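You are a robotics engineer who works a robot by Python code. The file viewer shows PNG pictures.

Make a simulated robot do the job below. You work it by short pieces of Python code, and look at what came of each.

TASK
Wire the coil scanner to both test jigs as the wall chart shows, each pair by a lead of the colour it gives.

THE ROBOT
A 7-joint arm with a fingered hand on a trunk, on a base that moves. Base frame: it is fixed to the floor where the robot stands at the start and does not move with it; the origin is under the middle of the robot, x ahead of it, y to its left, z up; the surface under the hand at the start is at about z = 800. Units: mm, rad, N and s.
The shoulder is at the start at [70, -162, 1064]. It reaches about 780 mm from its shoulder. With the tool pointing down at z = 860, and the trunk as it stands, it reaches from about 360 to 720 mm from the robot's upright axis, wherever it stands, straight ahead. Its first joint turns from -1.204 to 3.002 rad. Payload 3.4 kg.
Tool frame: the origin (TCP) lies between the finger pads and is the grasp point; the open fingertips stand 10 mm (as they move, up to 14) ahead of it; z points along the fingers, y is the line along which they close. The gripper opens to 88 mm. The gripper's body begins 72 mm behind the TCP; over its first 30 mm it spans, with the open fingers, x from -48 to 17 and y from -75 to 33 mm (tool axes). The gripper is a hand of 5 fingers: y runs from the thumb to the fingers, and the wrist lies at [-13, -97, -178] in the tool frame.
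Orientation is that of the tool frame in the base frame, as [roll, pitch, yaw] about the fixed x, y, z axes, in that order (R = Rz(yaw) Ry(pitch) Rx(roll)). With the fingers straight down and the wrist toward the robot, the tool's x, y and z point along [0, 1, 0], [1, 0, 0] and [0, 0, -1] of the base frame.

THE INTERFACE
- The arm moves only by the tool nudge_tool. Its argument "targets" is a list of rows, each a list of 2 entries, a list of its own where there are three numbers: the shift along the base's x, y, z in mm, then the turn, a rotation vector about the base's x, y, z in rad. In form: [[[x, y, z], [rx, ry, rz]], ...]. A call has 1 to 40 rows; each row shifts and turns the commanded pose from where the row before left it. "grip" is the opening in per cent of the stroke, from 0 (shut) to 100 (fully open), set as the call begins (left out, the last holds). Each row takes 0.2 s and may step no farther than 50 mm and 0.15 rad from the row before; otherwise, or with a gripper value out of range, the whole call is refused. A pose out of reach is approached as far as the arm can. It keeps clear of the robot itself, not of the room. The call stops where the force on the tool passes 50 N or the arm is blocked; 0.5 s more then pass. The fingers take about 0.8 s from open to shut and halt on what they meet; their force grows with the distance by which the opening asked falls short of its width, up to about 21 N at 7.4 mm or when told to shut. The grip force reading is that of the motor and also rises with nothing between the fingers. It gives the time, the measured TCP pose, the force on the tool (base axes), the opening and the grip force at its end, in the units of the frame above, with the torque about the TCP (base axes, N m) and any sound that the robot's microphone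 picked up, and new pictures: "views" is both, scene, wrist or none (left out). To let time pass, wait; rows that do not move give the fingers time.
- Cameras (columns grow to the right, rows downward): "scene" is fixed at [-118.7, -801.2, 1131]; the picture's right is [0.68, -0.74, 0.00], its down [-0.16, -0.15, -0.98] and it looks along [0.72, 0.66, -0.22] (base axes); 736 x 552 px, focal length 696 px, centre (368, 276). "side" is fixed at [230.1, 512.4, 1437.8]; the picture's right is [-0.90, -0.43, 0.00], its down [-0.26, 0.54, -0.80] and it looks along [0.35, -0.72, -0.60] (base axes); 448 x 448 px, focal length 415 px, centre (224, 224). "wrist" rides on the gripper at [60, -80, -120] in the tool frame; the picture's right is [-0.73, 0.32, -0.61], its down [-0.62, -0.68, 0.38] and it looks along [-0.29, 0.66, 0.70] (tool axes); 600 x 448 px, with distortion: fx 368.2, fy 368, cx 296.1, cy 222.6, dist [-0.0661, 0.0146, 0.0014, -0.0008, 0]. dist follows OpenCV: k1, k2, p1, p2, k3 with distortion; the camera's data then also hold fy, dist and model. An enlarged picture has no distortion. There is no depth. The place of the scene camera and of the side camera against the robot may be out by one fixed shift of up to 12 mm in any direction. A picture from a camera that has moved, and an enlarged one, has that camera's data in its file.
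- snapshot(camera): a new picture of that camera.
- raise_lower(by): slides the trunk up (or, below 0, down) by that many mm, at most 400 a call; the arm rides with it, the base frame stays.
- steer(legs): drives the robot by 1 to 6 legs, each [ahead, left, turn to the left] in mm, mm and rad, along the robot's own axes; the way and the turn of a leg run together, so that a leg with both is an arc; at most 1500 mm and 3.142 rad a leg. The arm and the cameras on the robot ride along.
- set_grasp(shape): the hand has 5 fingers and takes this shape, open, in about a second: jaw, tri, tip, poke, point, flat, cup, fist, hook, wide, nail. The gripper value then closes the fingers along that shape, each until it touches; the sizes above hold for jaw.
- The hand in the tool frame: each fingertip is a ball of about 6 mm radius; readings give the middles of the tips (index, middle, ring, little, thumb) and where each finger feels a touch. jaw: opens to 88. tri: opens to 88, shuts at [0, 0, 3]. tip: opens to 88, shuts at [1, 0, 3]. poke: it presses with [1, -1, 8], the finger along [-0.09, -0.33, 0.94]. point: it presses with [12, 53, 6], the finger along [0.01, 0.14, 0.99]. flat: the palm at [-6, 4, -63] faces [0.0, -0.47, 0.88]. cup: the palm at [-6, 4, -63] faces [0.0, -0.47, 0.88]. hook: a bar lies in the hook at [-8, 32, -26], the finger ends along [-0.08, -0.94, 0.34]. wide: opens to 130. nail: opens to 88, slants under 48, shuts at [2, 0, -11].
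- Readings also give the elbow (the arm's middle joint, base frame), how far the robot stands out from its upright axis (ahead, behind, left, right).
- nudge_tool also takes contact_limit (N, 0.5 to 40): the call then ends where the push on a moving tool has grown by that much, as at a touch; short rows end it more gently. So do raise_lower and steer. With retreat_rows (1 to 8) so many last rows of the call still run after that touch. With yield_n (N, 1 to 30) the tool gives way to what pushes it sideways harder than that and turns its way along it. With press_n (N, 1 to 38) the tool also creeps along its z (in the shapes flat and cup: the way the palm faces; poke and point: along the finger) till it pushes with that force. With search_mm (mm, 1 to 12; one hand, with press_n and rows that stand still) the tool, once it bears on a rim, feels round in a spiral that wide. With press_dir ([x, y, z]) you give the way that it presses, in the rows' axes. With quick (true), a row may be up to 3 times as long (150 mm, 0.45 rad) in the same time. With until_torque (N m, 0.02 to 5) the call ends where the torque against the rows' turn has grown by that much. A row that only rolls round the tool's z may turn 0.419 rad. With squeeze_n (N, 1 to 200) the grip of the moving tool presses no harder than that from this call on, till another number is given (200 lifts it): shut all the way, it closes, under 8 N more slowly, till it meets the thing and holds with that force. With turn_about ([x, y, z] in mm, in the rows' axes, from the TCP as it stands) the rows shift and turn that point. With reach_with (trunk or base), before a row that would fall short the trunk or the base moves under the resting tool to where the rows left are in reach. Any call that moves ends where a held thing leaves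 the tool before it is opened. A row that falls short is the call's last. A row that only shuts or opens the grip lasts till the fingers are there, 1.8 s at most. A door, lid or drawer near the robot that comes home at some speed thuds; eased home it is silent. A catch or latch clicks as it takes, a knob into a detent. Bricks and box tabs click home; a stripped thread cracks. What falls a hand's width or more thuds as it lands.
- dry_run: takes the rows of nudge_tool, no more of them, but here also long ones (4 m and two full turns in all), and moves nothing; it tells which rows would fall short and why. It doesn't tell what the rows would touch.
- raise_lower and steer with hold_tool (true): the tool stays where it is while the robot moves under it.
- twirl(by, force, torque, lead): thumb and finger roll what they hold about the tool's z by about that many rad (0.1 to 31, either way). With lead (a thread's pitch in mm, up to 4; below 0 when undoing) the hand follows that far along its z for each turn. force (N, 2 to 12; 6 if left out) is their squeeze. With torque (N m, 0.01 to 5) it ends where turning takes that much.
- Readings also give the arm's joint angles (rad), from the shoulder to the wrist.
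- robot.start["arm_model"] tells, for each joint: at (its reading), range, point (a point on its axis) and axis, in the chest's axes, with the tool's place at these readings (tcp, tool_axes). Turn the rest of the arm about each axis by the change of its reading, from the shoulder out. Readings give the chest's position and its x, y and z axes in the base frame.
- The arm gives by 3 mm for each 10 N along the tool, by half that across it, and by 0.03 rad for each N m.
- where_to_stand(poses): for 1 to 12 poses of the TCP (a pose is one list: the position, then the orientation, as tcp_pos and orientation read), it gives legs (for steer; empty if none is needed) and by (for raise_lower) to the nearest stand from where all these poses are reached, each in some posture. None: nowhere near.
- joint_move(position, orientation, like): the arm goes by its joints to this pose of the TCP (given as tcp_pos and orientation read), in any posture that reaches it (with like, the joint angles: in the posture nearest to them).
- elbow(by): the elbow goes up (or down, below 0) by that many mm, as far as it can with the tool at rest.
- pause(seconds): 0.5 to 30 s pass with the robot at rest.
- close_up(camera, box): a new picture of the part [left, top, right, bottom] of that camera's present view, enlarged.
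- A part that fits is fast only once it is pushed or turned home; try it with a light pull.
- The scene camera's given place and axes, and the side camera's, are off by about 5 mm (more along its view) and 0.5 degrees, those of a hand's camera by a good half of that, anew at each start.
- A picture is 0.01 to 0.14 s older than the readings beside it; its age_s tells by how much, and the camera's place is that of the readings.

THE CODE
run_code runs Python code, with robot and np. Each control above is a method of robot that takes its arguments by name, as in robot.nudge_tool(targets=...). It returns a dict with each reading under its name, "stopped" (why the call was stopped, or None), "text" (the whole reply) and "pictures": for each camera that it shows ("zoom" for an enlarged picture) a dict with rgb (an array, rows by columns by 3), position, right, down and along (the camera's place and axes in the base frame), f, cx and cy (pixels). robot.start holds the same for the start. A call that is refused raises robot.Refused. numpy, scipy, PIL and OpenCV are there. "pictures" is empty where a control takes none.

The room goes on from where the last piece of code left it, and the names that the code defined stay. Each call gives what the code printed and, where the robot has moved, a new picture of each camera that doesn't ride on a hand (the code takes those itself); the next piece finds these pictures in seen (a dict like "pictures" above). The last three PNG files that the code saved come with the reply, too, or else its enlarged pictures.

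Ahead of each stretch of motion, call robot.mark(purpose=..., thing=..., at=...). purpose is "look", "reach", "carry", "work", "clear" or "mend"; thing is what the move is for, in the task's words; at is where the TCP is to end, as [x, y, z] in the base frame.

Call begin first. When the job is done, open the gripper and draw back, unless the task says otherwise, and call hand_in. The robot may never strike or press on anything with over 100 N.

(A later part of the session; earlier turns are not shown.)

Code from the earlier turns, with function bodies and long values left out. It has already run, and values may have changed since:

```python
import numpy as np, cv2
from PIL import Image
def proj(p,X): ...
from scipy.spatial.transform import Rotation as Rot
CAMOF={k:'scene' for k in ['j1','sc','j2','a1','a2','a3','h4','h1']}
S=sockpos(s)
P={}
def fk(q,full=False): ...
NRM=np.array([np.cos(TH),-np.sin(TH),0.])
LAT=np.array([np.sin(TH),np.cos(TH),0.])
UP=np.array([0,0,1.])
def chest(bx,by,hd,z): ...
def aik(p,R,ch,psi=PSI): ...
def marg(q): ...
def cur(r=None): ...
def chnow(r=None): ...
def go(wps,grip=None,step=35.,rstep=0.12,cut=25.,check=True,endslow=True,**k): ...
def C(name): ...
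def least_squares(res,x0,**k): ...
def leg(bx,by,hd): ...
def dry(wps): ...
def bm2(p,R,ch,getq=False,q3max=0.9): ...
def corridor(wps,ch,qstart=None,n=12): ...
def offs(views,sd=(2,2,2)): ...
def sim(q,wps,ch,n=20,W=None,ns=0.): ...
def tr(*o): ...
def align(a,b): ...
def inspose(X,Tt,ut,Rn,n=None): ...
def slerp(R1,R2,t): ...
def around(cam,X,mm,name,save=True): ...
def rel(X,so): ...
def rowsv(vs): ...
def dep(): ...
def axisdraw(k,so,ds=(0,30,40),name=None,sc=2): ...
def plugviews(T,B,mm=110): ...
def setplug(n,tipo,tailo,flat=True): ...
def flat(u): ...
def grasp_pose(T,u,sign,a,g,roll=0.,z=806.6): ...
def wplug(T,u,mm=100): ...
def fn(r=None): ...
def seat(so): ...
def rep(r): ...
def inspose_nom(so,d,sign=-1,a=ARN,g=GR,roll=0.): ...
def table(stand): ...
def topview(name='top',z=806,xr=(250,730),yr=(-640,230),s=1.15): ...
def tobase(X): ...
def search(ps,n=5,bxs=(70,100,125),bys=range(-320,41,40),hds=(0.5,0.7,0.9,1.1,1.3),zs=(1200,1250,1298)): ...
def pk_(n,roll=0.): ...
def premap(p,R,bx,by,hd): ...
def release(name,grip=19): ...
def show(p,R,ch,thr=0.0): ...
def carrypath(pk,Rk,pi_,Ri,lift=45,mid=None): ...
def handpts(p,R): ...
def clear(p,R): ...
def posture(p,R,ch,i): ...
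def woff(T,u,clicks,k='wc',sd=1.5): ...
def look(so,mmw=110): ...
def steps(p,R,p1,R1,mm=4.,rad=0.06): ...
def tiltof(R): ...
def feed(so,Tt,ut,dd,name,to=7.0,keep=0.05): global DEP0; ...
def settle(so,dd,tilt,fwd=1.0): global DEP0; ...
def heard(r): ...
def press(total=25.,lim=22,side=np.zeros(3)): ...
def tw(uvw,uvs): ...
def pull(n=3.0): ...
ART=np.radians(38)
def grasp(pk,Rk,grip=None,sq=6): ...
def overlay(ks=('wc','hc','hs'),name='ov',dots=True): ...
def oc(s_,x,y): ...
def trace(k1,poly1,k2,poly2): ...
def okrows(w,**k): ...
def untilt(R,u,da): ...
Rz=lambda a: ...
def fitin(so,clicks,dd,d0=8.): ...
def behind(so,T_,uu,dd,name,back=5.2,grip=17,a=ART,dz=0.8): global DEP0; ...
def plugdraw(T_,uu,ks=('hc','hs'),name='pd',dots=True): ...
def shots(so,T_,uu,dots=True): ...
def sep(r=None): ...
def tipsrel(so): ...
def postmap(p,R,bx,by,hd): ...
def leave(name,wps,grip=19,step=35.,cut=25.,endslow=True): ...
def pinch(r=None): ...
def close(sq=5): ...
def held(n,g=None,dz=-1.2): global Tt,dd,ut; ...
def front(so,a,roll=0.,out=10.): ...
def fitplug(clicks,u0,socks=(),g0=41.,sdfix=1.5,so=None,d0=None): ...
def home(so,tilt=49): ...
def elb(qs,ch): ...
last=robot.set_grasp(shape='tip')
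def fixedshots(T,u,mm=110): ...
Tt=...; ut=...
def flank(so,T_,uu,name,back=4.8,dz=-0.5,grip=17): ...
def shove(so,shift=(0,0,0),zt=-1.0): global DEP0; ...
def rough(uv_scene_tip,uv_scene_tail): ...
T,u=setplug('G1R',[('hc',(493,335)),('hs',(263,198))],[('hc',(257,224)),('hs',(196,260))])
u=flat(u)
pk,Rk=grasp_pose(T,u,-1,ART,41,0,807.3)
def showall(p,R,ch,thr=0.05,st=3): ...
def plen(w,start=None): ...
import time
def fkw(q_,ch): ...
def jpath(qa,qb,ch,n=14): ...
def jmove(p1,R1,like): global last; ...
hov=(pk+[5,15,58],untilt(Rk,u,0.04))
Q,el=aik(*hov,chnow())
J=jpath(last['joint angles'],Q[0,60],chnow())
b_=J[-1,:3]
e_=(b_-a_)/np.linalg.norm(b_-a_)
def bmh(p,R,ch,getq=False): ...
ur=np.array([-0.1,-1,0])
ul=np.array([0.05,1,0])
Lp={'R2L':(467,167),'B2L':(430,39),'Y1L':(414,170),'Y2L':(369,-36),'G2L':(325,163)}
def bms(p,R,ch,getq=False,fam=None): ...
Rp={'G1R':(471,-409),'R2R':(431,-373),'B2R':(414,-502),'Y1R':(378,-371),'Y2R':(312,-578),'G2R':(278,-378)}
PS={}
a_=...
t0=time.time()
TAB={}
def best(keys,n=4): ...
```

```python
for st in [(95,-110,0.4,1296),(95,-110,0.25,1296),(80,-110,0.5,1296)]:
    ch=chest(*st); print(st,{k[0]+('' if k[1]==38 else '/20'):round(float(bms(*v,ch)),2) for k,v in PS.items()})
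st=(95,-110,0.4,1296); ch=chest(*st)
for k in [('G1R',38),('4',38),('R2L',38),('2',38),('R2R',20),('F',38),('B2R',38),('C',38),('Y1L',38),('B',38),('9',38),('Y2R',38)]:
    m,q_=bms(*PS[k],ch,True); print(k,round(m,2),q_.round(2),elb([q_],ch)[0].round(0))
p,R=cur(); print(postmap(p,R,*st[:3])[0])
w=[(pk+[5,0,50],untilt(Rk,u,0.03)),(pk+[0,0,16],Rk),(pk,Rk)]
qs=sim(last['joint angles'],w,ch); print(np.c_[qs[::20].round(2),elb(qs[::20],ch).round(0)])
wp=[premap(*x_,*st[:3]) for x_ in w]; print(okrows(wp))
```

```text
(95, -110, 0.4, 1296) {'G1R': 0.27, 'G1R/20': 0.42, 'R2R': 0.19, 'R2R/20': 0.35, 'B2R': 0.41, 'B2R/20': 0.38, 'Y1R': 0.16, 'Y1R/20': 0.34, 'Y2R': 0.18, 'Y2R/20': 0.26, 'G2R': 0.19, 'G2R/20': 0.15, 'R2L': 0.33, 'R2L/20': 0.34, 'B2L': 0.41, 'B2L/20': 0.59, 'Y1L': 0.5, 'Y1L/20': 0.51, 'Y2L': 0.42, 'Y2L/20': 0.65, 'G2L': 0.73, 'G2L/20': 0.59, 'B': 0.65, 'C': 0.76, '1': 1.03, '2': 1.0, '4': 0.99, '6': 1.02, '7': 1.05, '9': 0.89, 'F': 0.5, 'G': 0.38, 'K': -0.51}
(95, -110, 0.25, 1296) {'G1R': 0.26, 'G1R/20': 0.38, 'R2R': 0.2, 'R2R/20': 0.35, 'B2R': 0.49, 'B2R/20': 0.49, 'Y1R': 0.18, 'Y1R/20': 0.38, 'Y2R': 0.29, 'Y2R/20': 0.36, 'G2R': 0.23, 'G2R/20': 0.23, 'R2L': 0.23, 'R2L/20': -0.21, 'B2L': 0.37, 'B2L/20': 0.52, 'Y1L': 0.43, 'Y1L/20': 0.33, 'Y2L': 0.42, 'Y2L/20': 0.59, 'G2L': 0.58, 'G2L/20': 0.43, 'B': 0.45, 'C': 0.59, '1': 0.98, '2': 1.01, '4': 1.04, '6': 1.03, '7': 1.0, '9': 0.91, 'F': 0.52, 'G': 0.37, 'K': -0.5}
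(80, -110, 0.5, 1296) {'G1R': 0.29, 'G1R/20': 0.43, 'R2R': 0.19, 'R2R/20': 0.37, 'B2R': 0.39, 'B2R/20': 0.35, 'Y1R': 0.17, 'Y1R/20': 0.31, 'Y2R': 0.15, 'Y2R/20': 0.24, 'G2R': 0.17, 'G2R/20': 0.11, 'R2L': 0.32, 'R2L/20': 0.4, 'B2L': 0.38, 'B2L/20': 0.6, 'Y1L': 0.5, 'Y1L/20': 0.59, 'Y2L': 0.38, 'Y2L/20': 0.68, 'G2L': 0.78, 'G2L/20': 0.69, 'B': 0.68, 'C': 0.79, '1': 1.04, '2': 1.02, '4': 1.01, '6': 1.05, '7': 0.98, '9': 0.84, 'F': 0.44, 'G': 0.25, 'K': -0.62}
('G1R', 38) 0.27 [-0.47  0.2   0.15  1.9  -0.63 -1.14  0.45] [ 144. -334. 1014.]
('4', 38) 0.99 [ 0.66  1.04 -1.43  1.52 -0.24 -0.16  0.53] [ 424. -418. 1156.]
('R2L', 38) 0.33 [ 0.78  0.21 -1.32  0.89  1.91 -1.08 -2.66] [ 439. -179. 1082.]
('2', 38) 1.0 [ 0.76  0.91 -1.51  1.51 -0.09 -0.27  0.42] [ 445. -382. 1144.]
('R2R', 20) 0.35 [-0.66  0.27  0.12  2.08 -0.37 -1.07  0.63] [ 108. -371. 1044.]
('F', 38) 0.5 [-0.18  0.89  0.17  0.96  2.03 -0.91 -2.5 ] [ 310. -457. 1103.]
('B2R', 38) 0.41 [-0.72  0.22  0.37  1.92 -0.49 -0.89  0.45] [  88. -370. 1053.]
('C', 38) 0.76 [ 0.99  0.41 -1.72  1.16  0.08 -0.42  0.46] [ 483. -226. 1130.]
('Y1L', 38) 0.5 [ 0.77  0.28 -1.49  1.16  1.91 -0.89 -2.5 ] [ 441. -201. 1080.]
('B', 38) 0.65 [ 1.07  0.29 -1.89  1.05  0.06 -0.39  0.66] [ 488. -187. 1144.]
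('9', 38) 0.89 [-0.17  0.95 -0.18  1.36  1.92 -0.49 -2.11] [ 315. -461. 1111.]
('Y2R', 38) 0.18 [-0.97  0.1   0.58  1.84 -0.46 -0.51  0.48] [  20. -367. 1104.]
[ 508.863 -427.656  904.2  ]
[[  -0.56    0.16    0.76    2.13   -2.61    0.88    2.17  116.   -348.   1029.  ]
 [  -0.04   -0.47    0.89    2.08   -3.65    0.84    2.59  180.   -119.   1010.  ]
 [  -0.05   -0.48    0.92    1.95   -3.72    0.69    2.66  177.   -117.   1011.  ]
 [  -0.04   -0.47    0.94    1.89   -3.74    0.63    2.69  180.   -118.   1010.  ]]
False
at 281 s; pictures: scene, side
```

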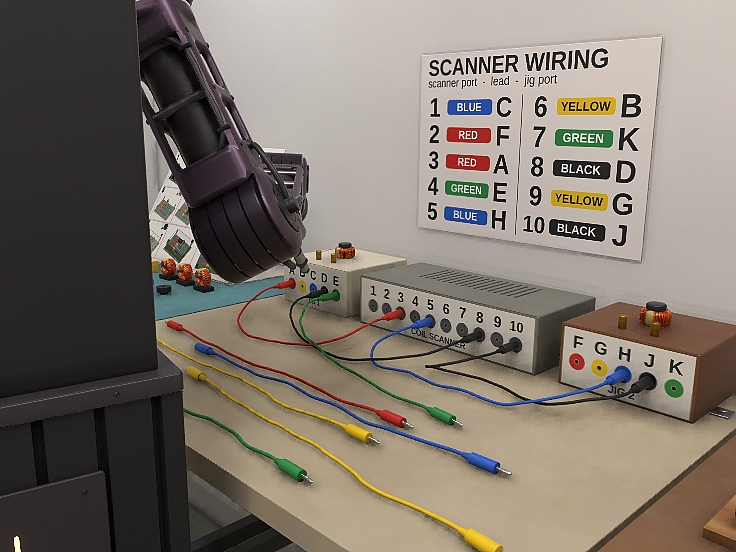

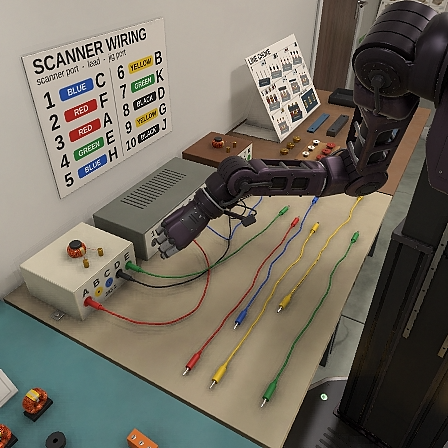

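```python
x0_,y0_,h0_=last['robot x, y, heading']
wh=[premap(p,R,*(np.array([x0_,y0_,h0_])*(1-t)+t*np.array(st[:3]))) for t in np.linspace(0,1,5)[1:]]
w=[(pk+[25,90,75],slerp(R,Rk,0.8)),(pk+[0,4,36],untilt(Rk,u,0.03)),(pk+[0,0,16],Rk),(pk,Rk)]
wp=[premap(*x_,*st[:3]) for x_ in w]
qs=sim(last['joint angles'],wh+wp,chnow()); print(np.c_[qs[::20].round(2),elb(qs[::20],ch).round(0)]); print(okrows(wh+wp,step=48,rstep=0.145),okrows(wh))
# ride + joint move
pr,Rr=postmap(p,R,*st[:3]); hov=(pk+[0,5,55],Rk); m,q_=bms(*hov,ch,True); print(m,q_.round(2)); print(jpath(last['joint angles'],q_,ch).round(0))
```

```text
[[  -0.56    0.16    0.76    2.13   -2.61    0.88    2.17  116.   -348.   1029.  ]
 [  -0.39    0.2     0.53    2.12   -2.69    0.97    2.13  168.   -336.   1010.  ]
 [  -0.21    0.2     0.3     2.07   -2.75    1.03    2.08  214.   -309.    996.  ]
 [  -0.06    0.15    0.07    1.98   -2.8     1.06    2.01  250.   -271.    990.  ]
 [   0.07    0.07   -0.13    1.87   -2.82    1.07    1.94  274.   -226.    991.  ]
 [  -0.25   -0.43    0.47    2.2    -3.68    0.91    2.58  134.   -141.   1013.  ]
 [  -0.17   -0.39    0.73    2.06   -3.72    0.87    2.8   155.   -150.   1004.  ]
 [  -0.16   -0.39    0.75    1.97   -3.78    0.79    2.85  157.   -149.   1004.  ]
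 [  -0.16   -0.39    0.76    1.9    -3.81    0.73    2.89  159.   -150.   1003.  ]]
False True
0.11019221582357863 [-0.43  0.11  0.24  2.1  -0.6  -1.3   0.25]
[[ 509. -424.  908.  909.  109.]
 [ 538. -391.  928.  927.  127.]
 [ 561. -364.  954.  939.  132.]
 [ 577. -348.  983.  943.  143.]
 [ 587. -342. 1009.  949.  149.]
 [ 592. -345. 1029.  956.  156.]
 [ 592. -357. 1040.  958.  158.]
 [ 589. -372. 1040.  959.  159.]
 [ 582. -387. 1027.  956.  156.]
 [ 571. -398. 1003.  948.  148.]
 [ 555. -403.  971.  935.  135.]
 [ 535. -398.  935.  920.  120.]
 [ 509. -384.  898.  896.   96.]
 [ 478. -362.  865.  867.   67.]]
at 281 s; pictures: scene, side
```

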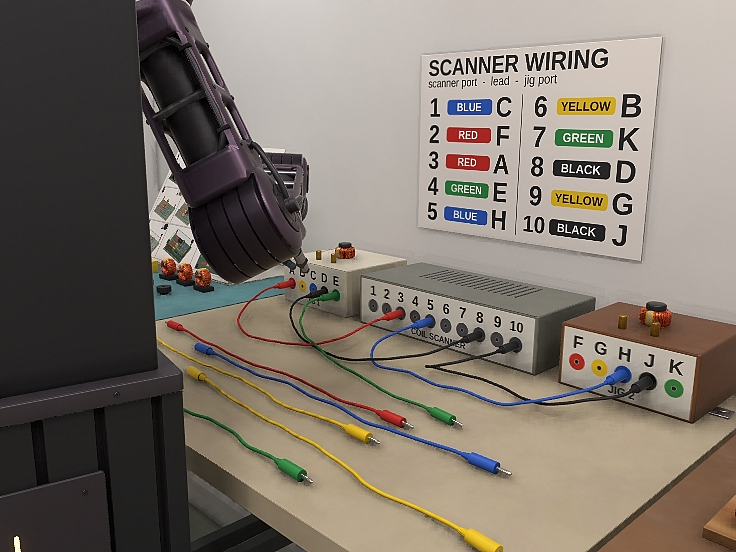

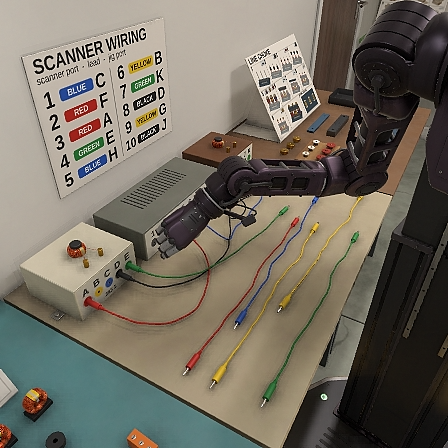

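```python
robot.mark(purpose='reach',thing='green lead, right plug',at=pk.round(1).tolist())
last=robot.steer(legs=[[float(v) for v in leg(*st[:3])]]); print(last['stopped'],last['robot x, y, heading'],last['tcp_pos'],last['elbow'])
hov=(pk+[0,5,55],untilt(Rk,u,0.1)); m,q_=bms(*hov,chnow(),True); print(m,q_.round(2)); J=jpath(last['joint angles'],q_,chnow()); print(J[:,4].min(),J[:,0].max())
try:
    jmove(*hov,q_)
    r=go([(pk+[0,0,16],Rk)],grip=19); rep(r)
    seat('E'); wplug(T,u); fixedshots(T,u)
except robot.Refused as e: print('refused',e)
```

```text
None [94.4, -107.5, 0.397] [509.3, -426.0, 903.8] [116.3, -348.5, 1028.6]
0.12962648319408854 [-0.44  0.11  0.3   2.15 -0.47 -1.28  0.22]
67.05779252721993 588.760124495466
t 286.8 stop  tcp [478.9, -361.5, 864.0] F [-0.1, -0.7, -0.3] mean None gap 17.0 gf 0.1 []
   tips [-0.5, 14.4, 3.8] [-0.2, -15.0, 2.0] touch None z [861.  862.5]
[-0.443, 0.094, 0.3, 2.15, -0.483, -1.279, 0.213] [139.0, -305.6, 1005.7]
go 4 rows; err [-0.6 -2.1  1.1] [ 0.005 -0.003 -0.004]  t 288.0 stop None tcp [477.6, -369.4, 826.9] F [0.2, -0.7, -0.6] gap 17.0 gf 0.0
t 288.0 stop  tcp [477.6, -369.4, 826.9] F [0.2, -0.7, -0.6] mean None gap 17.0 gf 0.0 []
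   tips [-0.5, 14.4, 3.8] [-0.2, -15.0, 2.0] touch None z [824.2 825.4]
[[345.0, 308.0], [323.0, 260.0], [273.0, 154.0], [253.0, 112.0]]
at 288 s; pictures: scene, side, seat.png, wc.png, fx.png
```

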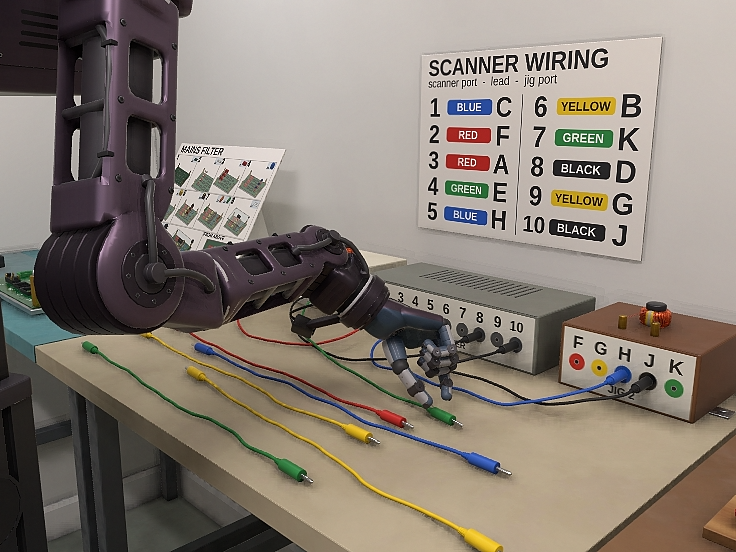

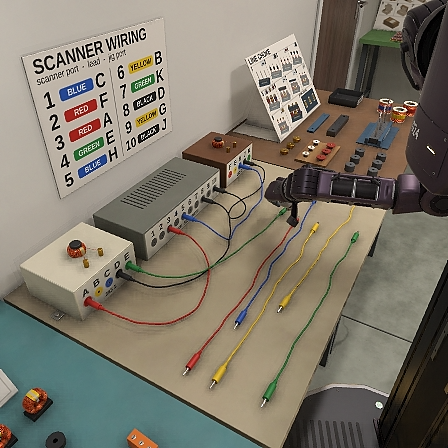

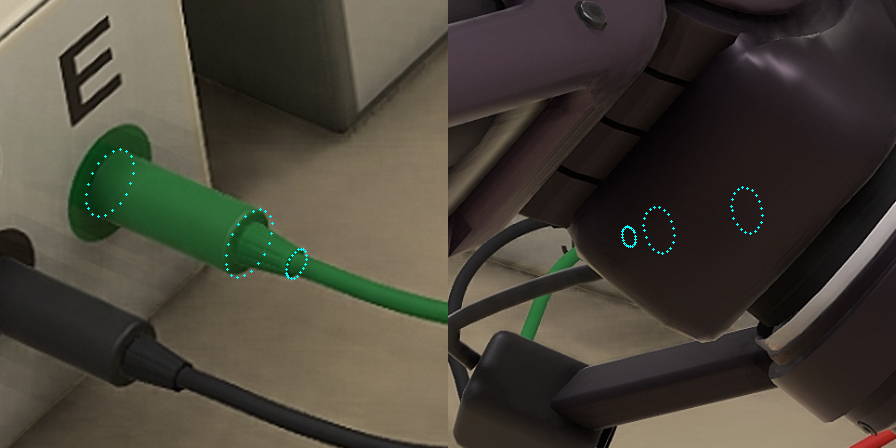

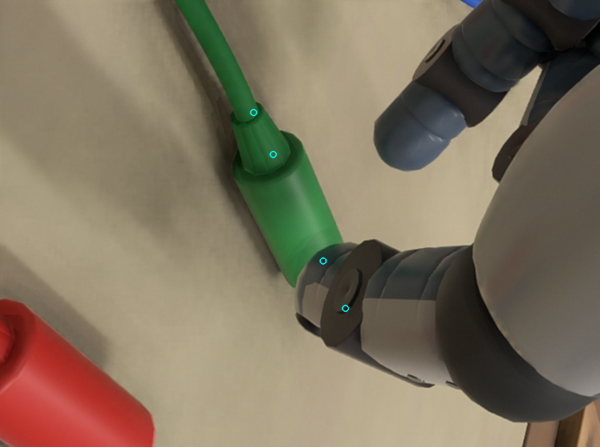

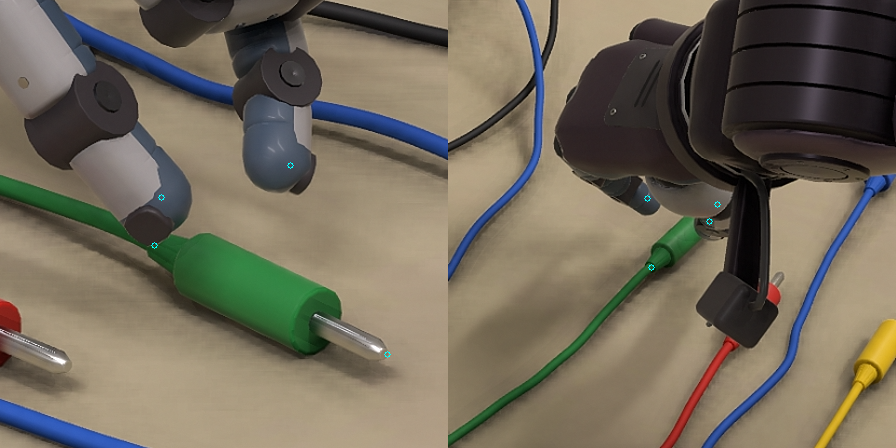

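```python
ok=grasp(pk+[-0.3,0.5,-0.5],Rk,sq=6)
def segd(a,b,c,d):
    t=np.linspace(0,1,30)[:,None]; return np.linalg.norm((a+(b-a)*t)[:,None]-(c+(d-c)*t)[None],axis=2).min()
def occl(q_,ch,X):
    pts=fk(np.array(q_),True)[2]@ch[1].T+ch[0]; out=[]
    for cam in ([-118.7,-801.2,1131],[230.1,512.4,1437.8]):
        out.append(round(min(segd(pts[1],pts[3],np.array(cam),X)-60,segd(pts[3],pts[5],np.array(cam),X)-50)))
    return out
def trycarry(w,so):
    qs=sim(last['joint angles'],w,chnow()); E_=elb(qs,chnow()); print(okrows(w),'end',qs[-1].round(2),'marg',marg(qs).min().round(2),'elbow',E_[-1].round(0),'min z',E_[:,2].min().round(0),'sight',occl(qs[-1],chnow(),S[so]-10*NRM))
u=held('G1R'); Tt=Tt+np.array([0.62,0,0.79])*2.5; dd=np.array([0.,1.5,0.5]); p,R=cur(); pi_,Ri=front('4',ART,out=10)
w=[(p+[0,0,14],R),(p+[6,18,48],slerp(R,Ri,0.2)),(pi_-NRM*50+UP*22-LAT*22,slerp(R,Ri,0.88)),(pi_-NRM*16+UP*3,Ri),(pi_,Ri)]
trycarry(w,'4'); fixedshots(T,u)
```

```text
go 4 rows; err [-0.3  3.   1. ] [-0.     0.002  0.005]  t 289.1 stop None tcp [477.6, -363.8, 812.8] F [0.6, 0.4, 0.1] gap 17.0 gf 0.1
t 290.3 stop  tcp [477.4, -364.1, 809.9] F [0.5, 2.0, 4.1] mean [0.07, 1.0, 3.45] gap 15.6 gf 0.0 []
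   tips [-0.5, 14.4, 3.8] [-0.2, -15.0, 2.0] touch [[3.5, 15.3, 9.4], None, None, None, None] z [807.2 808.5]
t 291.4 stop  tcp [479.2, -363.7, 809.9] F [1.5, 0.2, 3.1] mean [1.45, 0.63, 3.92] gap 1.6 gf 6.4 []
   tips [-0.3, 9.6, 3.9] [0.4, -10.8, 3.0] touch [[0.7, 8.4, 5.6], None, None, None, [-0.5, -4.8, 3.0]] z [807.  807.3]
grasp ok True sep 20.4
g 44.2 [-34.2  -0.5  31.5] [-0.786 -0.005  0.618]
True end [ 0.22  0.98 -0.86  1.64  0.47 -0.25 -0.43] marg 0.22 elbow [ 373. -434. 1120.] min z 1010.0 sight [52, 162]
at 291 s; pictures: scene, side, fx.png
```

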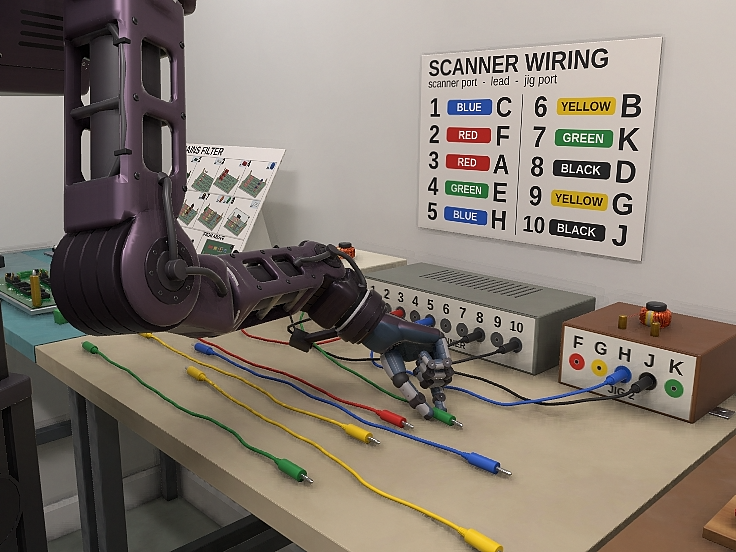

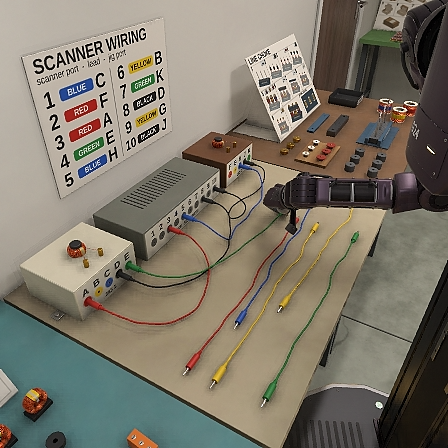

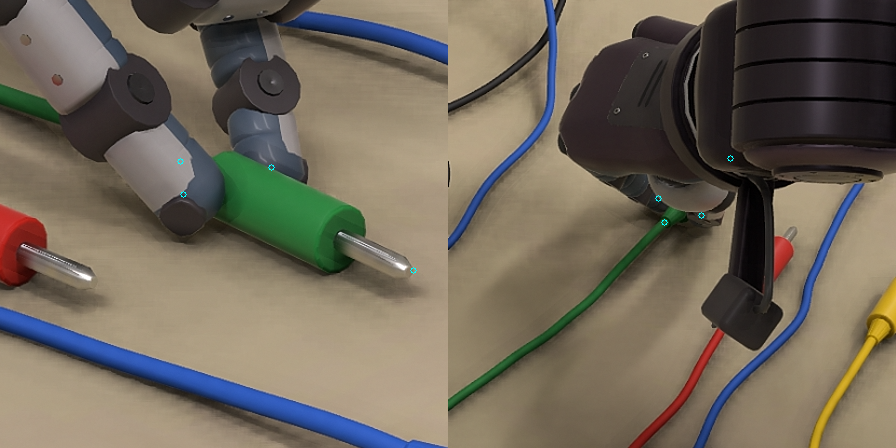

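```python
robot.mark(purpose='carry',thing='green lead plug to scanner port 4',at=pi_.round(1).tolist())
r=go(w,step=25,rstep=0.11,cut=16); rep(r); print(r['joint angles'])
look('4'); overlay()
```

```text
go 19 rows; err [-1.9 -1.1 -1.2] [ 0.001 -0.006 -0.006]  t 296.6 stop None tcp [625.7, -172.2, 840.7] F [-1.3, -0.3, 0.1] gap 3.5 gf 3.2
t 296.6 stop  tcp [625.7, -172.2, 840.7] F [-1.3, -0.3, 0.1] mean None gap 3.5 gf 3.2 []
   tips [0.8, 9.6, 4.4] [0.4, -10.8, 3.0] touch [[0.6, 6.1, 6.0], None, None, None, [1.6, -5.8, 4.1]] z [836.8 838.1]
[0.199, 0.981, -0.845, 1.655, 0.405, -0.264, -0.379]
wc pred tip/front/rear/tail [[300.0, 261.0], [283.0, 216.0], [244.0, 115.0], [229.0, 75.0]] socket [[322.0, 278.0]]
hc pred tip/front/rear/tail [[412.0, 279.0], [364.0, 293.0], [270.0, 320.0], [238.0, 329.0]] socket [[436.0, 261.0]]
hs pred tip/front/rear/tail [[210.0, 217.0], [246.0, 230.0], [314.0, 256.0], [337.0, 264.0]] socket [[180.0, 209.0]]
wc tip/front/rear/tail in overlay [[254, 309], [233, 254], [186, 130], [166, 79]]
hc tip/front/rear/tail in overlay [[771, 188], [700, 208], [564, 248], [515, 262]]
hs tip/front/rear/tail in overlay [[984, 177], [1058, 204], [1199, 257], [1249, 275]]
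at 297 s; pictures: scene, side, hc.png, hs.png, ov.png
```

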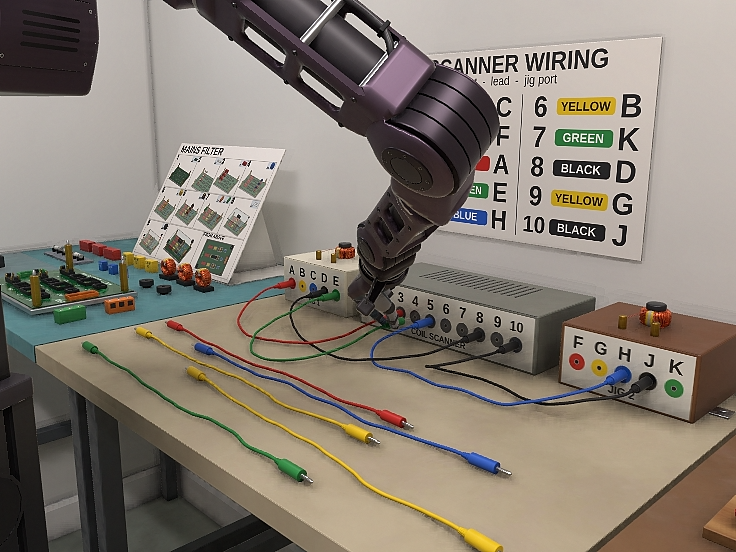

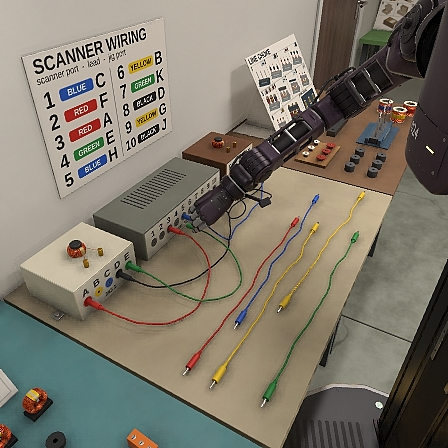

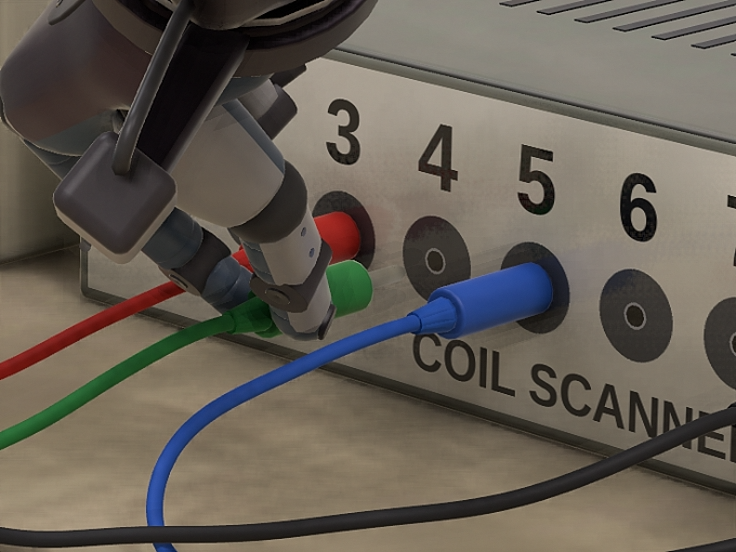

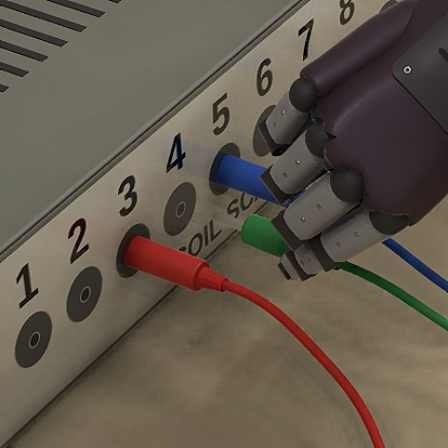

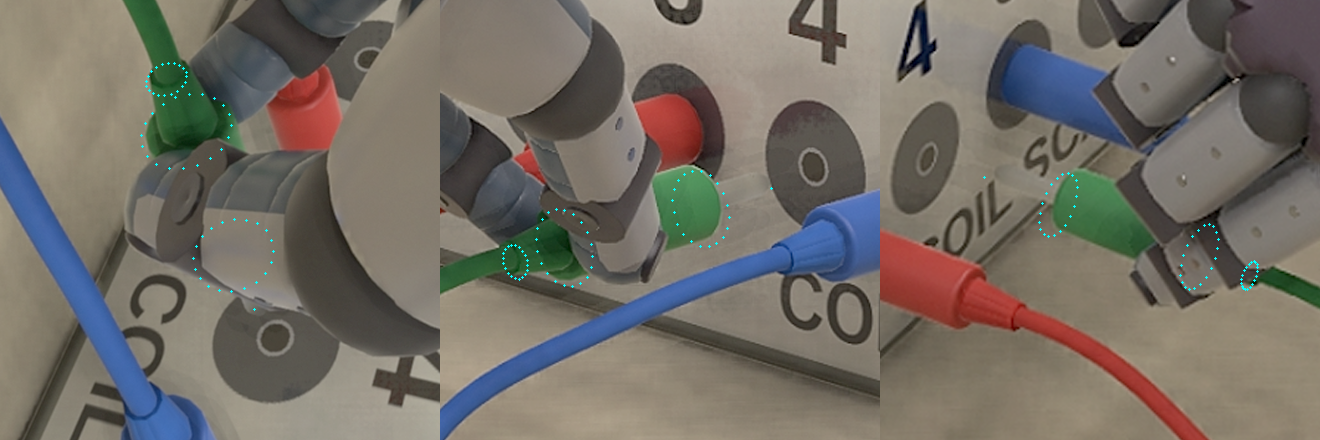

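```python
def pinzoom(ks=('wc','hc','hs'),mm=16):
    p,R=cur(); out=[]
    for i,k in enumerate(ks):
        c=C(k); o=0 if CAMOF[k]=='wrist' else dd; X=p+R@(Tt-6*ut)+o; ctr=proj(c,X)[0]; half=mm*c['f']/((X-c['position'])@c['along']); sc=220/half
        M_=np.array([[sc,0,220-sc*(ctr[0]-0.5)],[0,sc,220-sc*(ctr[1]-0.5)]]); im=cv2.warpAffine(c['rgb'],M_,(440,440),flags=cv2.INTER_CUBIC).astype(float)
        med=np.median(im[160:280,160:280].reshape(-1,3),0); im=np.clip((im-med)*3.2+128,0,255).astype(np.uint8)
        out.append(im); OVP[i]=(k,ctr,sc)
        print(k,((proj(c,[p+R@(Tt-s_*ut)+o for s_ in (0,16)])-ctr)*sc+220+[440*i,0]).round(0).astype(int).tolist())
    Image.fromarray(np.hstack(out)).save('pin.png')
OVP={}
def pc(s_,x_,y_):
    k,ctr,sc=OVP[int(x_//440)]; return (k,s_,(np.array([x_%440,y_])-220)/sc+ctr)
pinzoom()
```

```text
wc [[236, 262], [192, 146]]
hc [[716, 204], [565, 247]]
hs [[1032, 195], [1214, 262]]
at 297 s; pictures: pin.png
```

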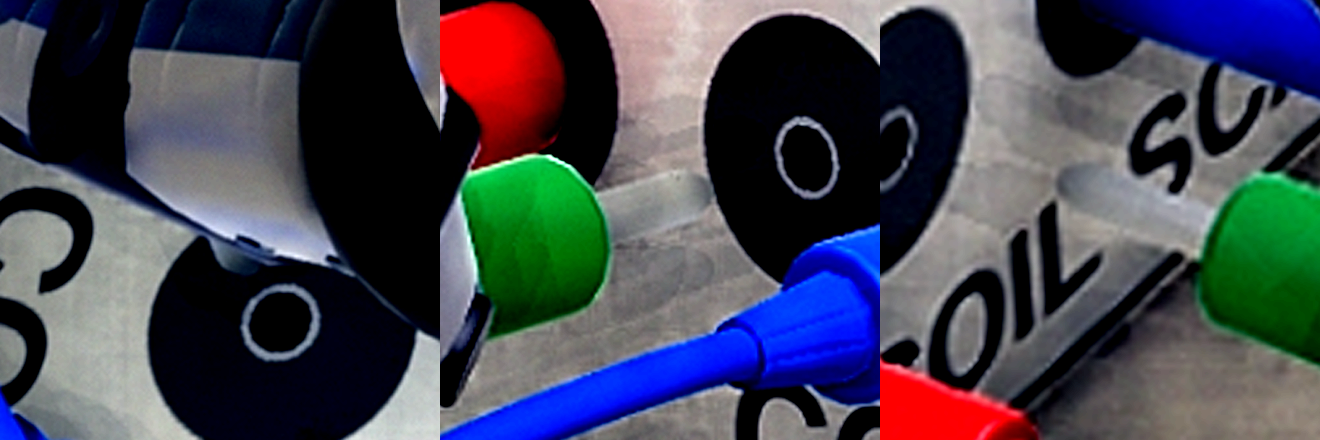

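```python
cl=[pc(0,710,187),pc(0,1057,181),pc(0,244,266),oc(56.5,170,78),oc(46,190,131),oc(56.5,513,260),('hs','r0',np.array([408,70.]))]
Tt,ut,dd=fitplug(cl,ut,socks=[('wc','4',pc(0,280,322)[2]),('wc','2',oc(0,368,60)[2])],so='4'); overlay()
```

```text
tip [-32.6  -1.1  31.9] axis [-0.789 -0.005  0.614] g 43.5 pinch off axis [0.  0.6 1. ] off [-0.5  1.3  0.9] res [ 0.3  0.6 -0.4 -0.4  0.4 -0.2 -0.5  0.2 -0.5 -0.4 -0.3 -1.5  0.4  1.5  0.  -0.1  0.5 -0. ]
tip rel. hole (in, left, up) [-13.3   -2.36   0.61] sd [0.44 0.34 0.28] axis left/up -0.005 0.01 sd [0.006 0.006]
wc tip/front/rear/tail in overlay [[254, 309], [233, 254], [185, 130], [166, 79]]
hc tip/front/rear/tail in overlay [[771, 187], [700, 208], [564, 248], [515, 263]]
hs tip/front/rear/tail in overlay [[984, 177], [1058, 204], [1199, 257], [1249, 276]]
at 297 s; pictures: ov.png
```

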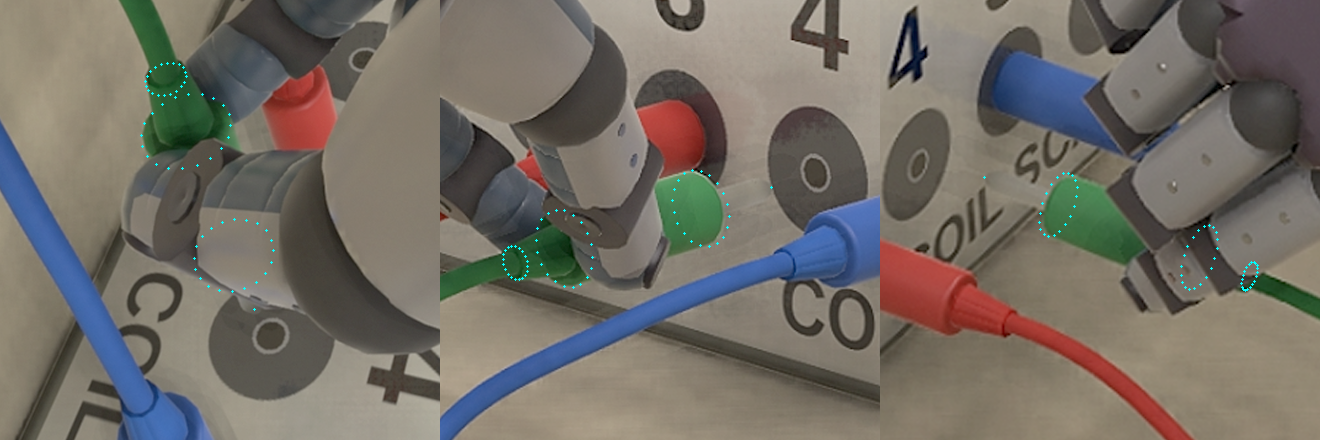

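```python
d=feed('4',Tt,ut,dd,'green lead plug into scanner port 4',to=9)
print(tipsrel('4')); shots('4',S['4']+NRM*6.5,NRM)
```

```text
t 299.1 stop stopped in row 9: the force on the tool changed by as much a tcp [645.5, -171.3, 840.1] F [0.5, 0.0, 0.5] mean None gap 1.3 gf 4.0 []
   tips [0.8, 9.6, 4.4] [0.4, -10.8, 3.0] touch [[1.5, 7.0, 5.3], None, None, None, [1.3, -5.9, 4.3]] z [836.2 837.5]
depth 6.4
[-37.2   0.4   1.4]
wc [[262, 338], [239, 274], [188, 129], [166, 69]]
hc [[806, 179], [723, 202], [563, 247], [506, 264]]
hs [[947, 165], [1034, 196], [1200, 256], [1260, 277]]
at 299 s; pictures: scene, side, pd.png
```

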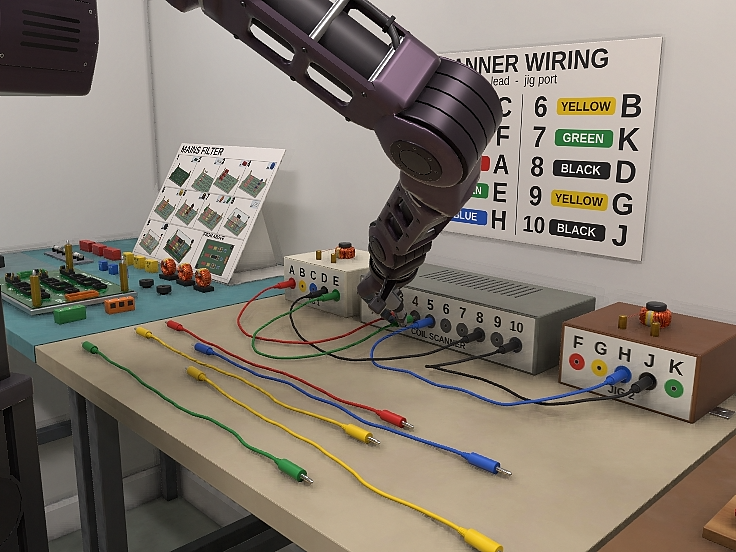

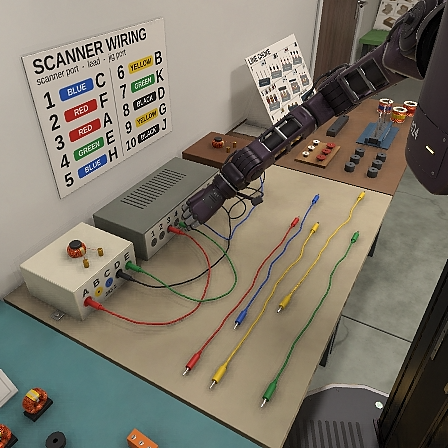

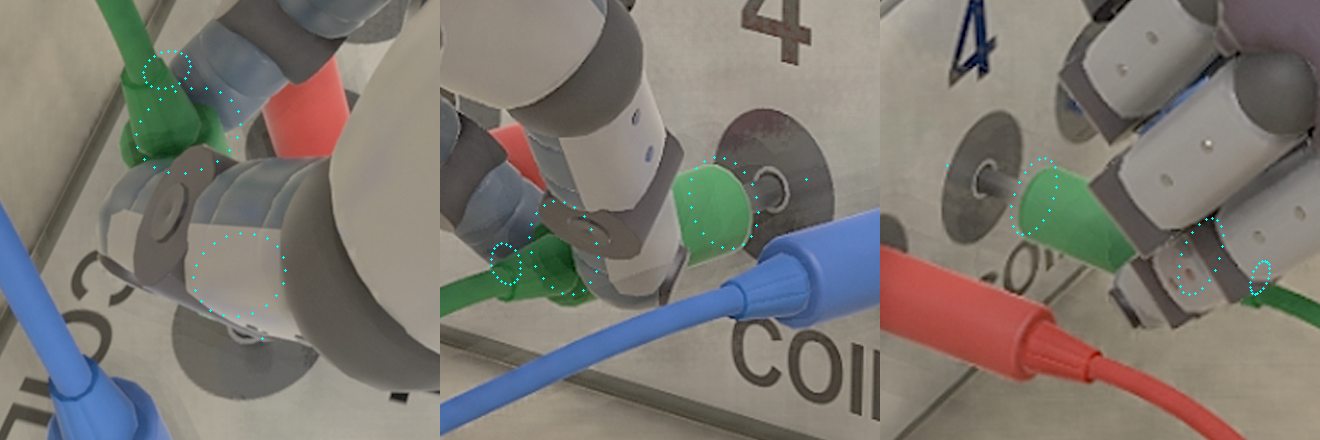

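```python
cl=[oc(56.5,143,77),oc(46,173,139),oc(16,720,208),oc(56.5,505,283),oc(46,562,264),oc(16,1040,202),oc(56.5,1258,293)]
T_,uu=fitin('4',cl,dd)
flank('4',T_,uu,'green lead plug in scanner port 4',grip=16); shots('4',T_,uu)
```

```text
depth, left, up [6.282 0.022 0.045] res [ 0.2 -1.8 -1.3 -3.3  1.3 -0.7  2.2 -0.1  1.9 -0.6 -1.1 -1.   1.9 -1.9  0.1  0.2] shoulder [-39.67  -0.88  -1.78] boot [-43.66  -0.97  -1.96]
t 300.8 stop  tcp [639.0, -172.4, 835.7] F [-0.7, -0.1, 0.5] mean None gap 12.5 gf 0.1 []
   tips [0.2, 12.4, 2.4] [-0.1, -13.6, 3.2] touch None z [833.6 833.3]
err [ 0.9 -0.3  0. ] tips [-43.7  -1.2  -2. ] want [-44.46  -0.59  -2.5 ]
wc [[273, 337], [244, 273], [179, 130], [152, 71]]
hc [[806, 167], [723, 197], [564, 255], [506, 276]]
hs [[946, 161], [1034, 195], [1201, 259], [1260, 281]]
at 301 s; pictures: scene, side, pd.png
```

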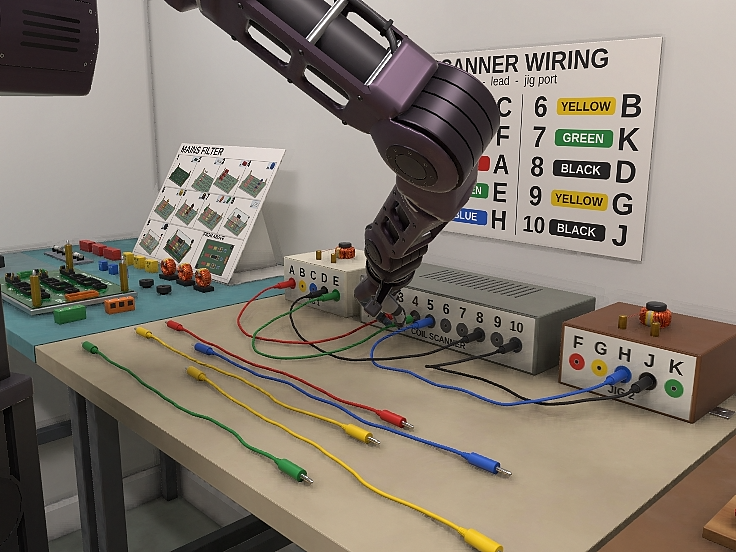

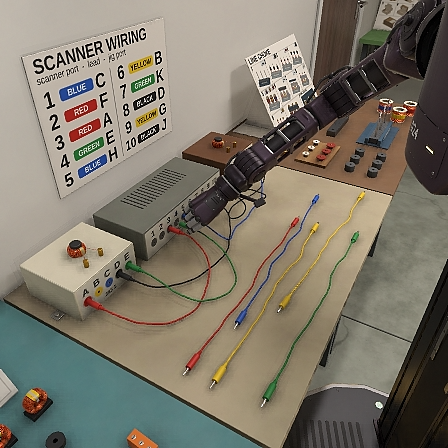

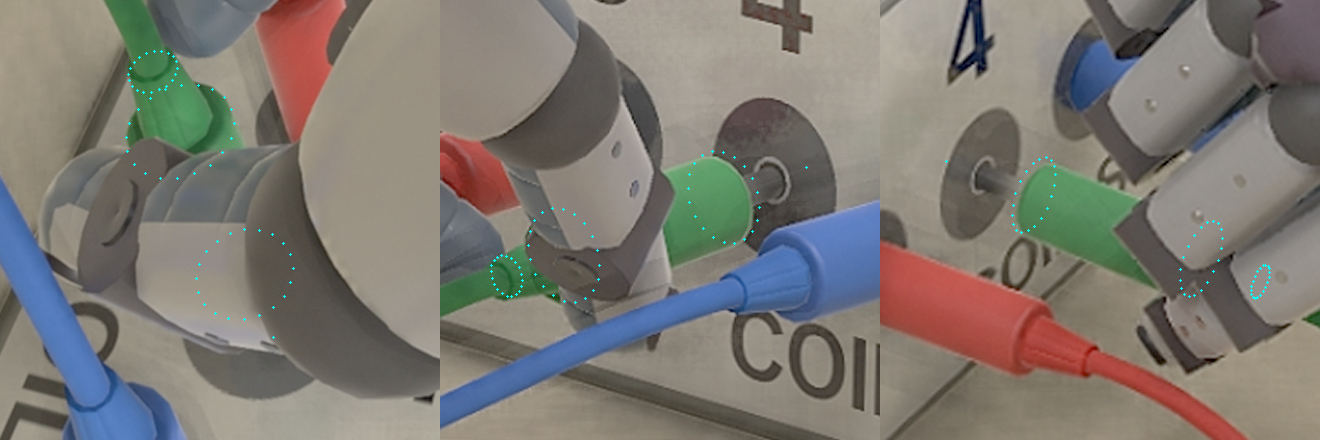

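```python
s_=shove('4',(-0.8,0.5,-0.6)); seat('4'); topview()
```

```text
t 301.7 stop  tcp [638.3, -172.1, 835.6] F [0.1, -0.4, -0.2] mean None gap 3.3 gf 5.5 []
   tips [0.1, 8.4, 3.7] [0.3, -7.3, 2.2] touch [[0.1, 3.4, 2.8], None, None, None, [-0.5, -2.4, 2.9]] z [832.6 833.7]
15.7 [-44.5   0.3  -2.3]
t 303.4 stop  tcp [652.9, -172.6, 836.7] F [-12.2, 1.5, -0.8] mean None gap 1.8 gf 7.0 ['heard: snap']
   tips [2.6, 7.1, 3.3] [3.1, -6.7, 2.8] touch [[-0.7, 5.4, 2.7], None, None, None, [0.8, -2.1, 3.2]] z [832.5 832.6]
13.8 [-31.9   0.4  -2.9] -12.3 True
t 305.8 stop  tcp [646.8, -173.0, 836.4] F [1.2, -0.7, -0.2] mean [0.33, -0.38, -0.33] gap 0.0 gf 2.8 []
   tips [1.6, 7.4, 5.2] [0.4, -5.6, 2.9] touch [[0.3, 3.7, 1.5], None, None, None, [-2.1, -1.9, 1.7]] z [831.3 833.9]
pull 1.2 depth 9.9
at 306 s; pictures: scene, side, seat.png, top.png
```

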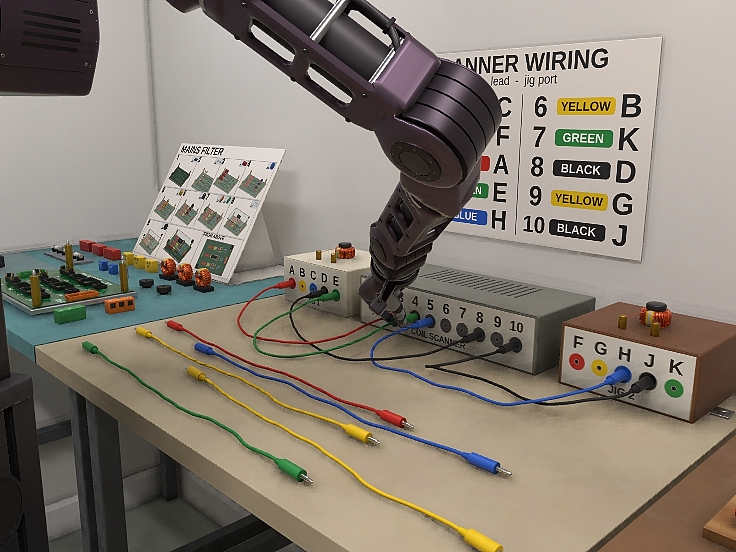

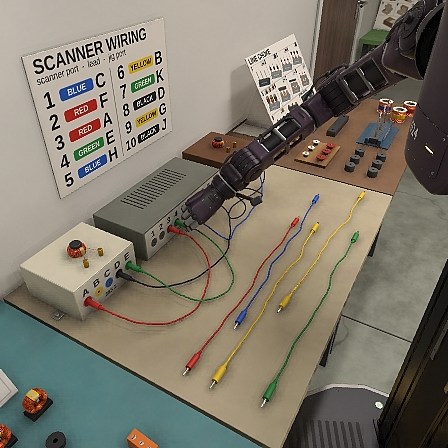

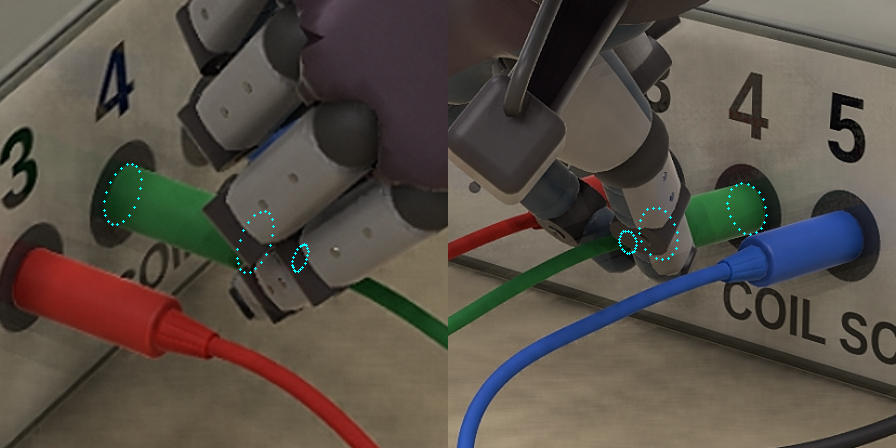

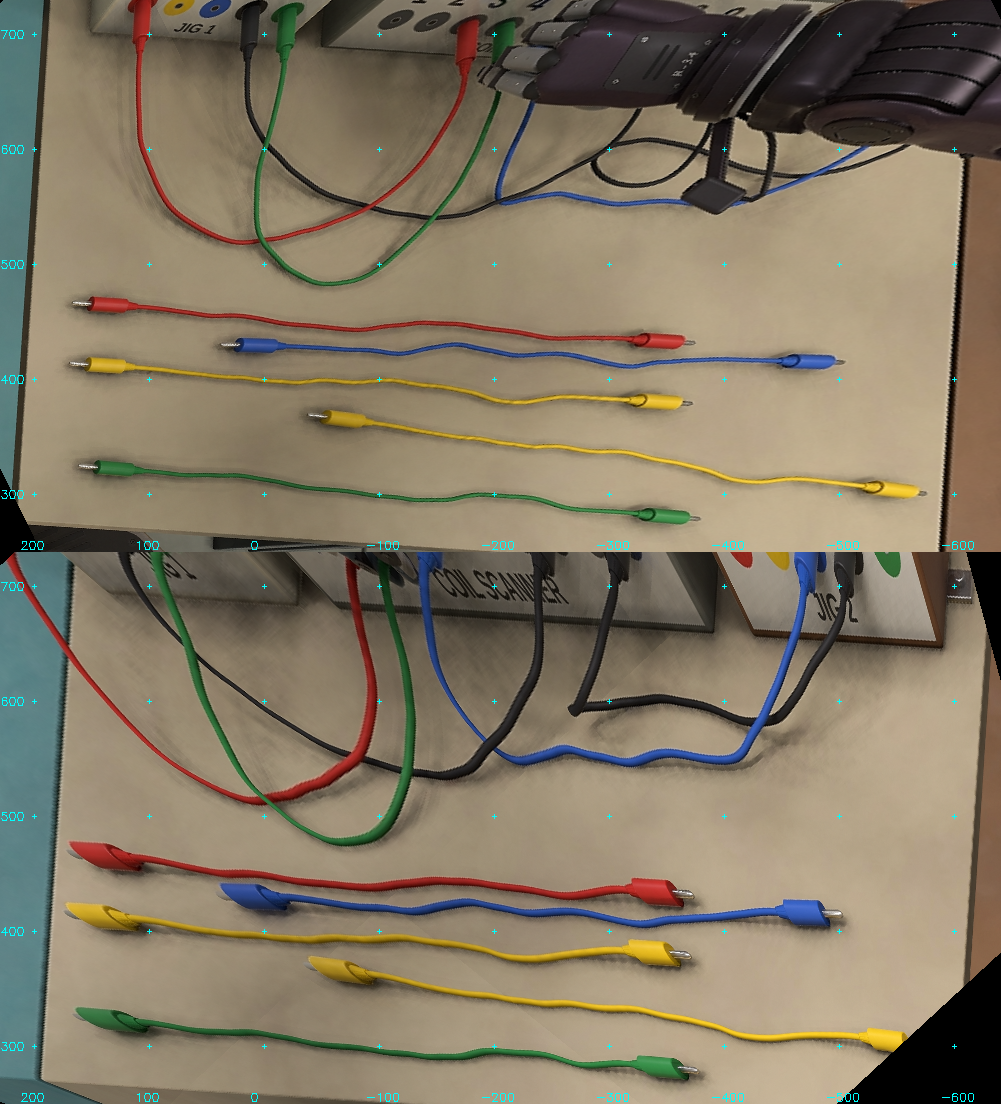

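```python
plugviews(*P['R2L'],mm=130); print(last['joint angles'])
```

```text
hc [[314.0, 258.0], [434.0, 307.0]]
hs [[172.0, 303.0], [276.0, 155.0]]
[0.332, 0.979, -0.972, 1.557, 0.499, -0.218, -0.414]
at 306 s; pictures: hc.png, hs.png
```

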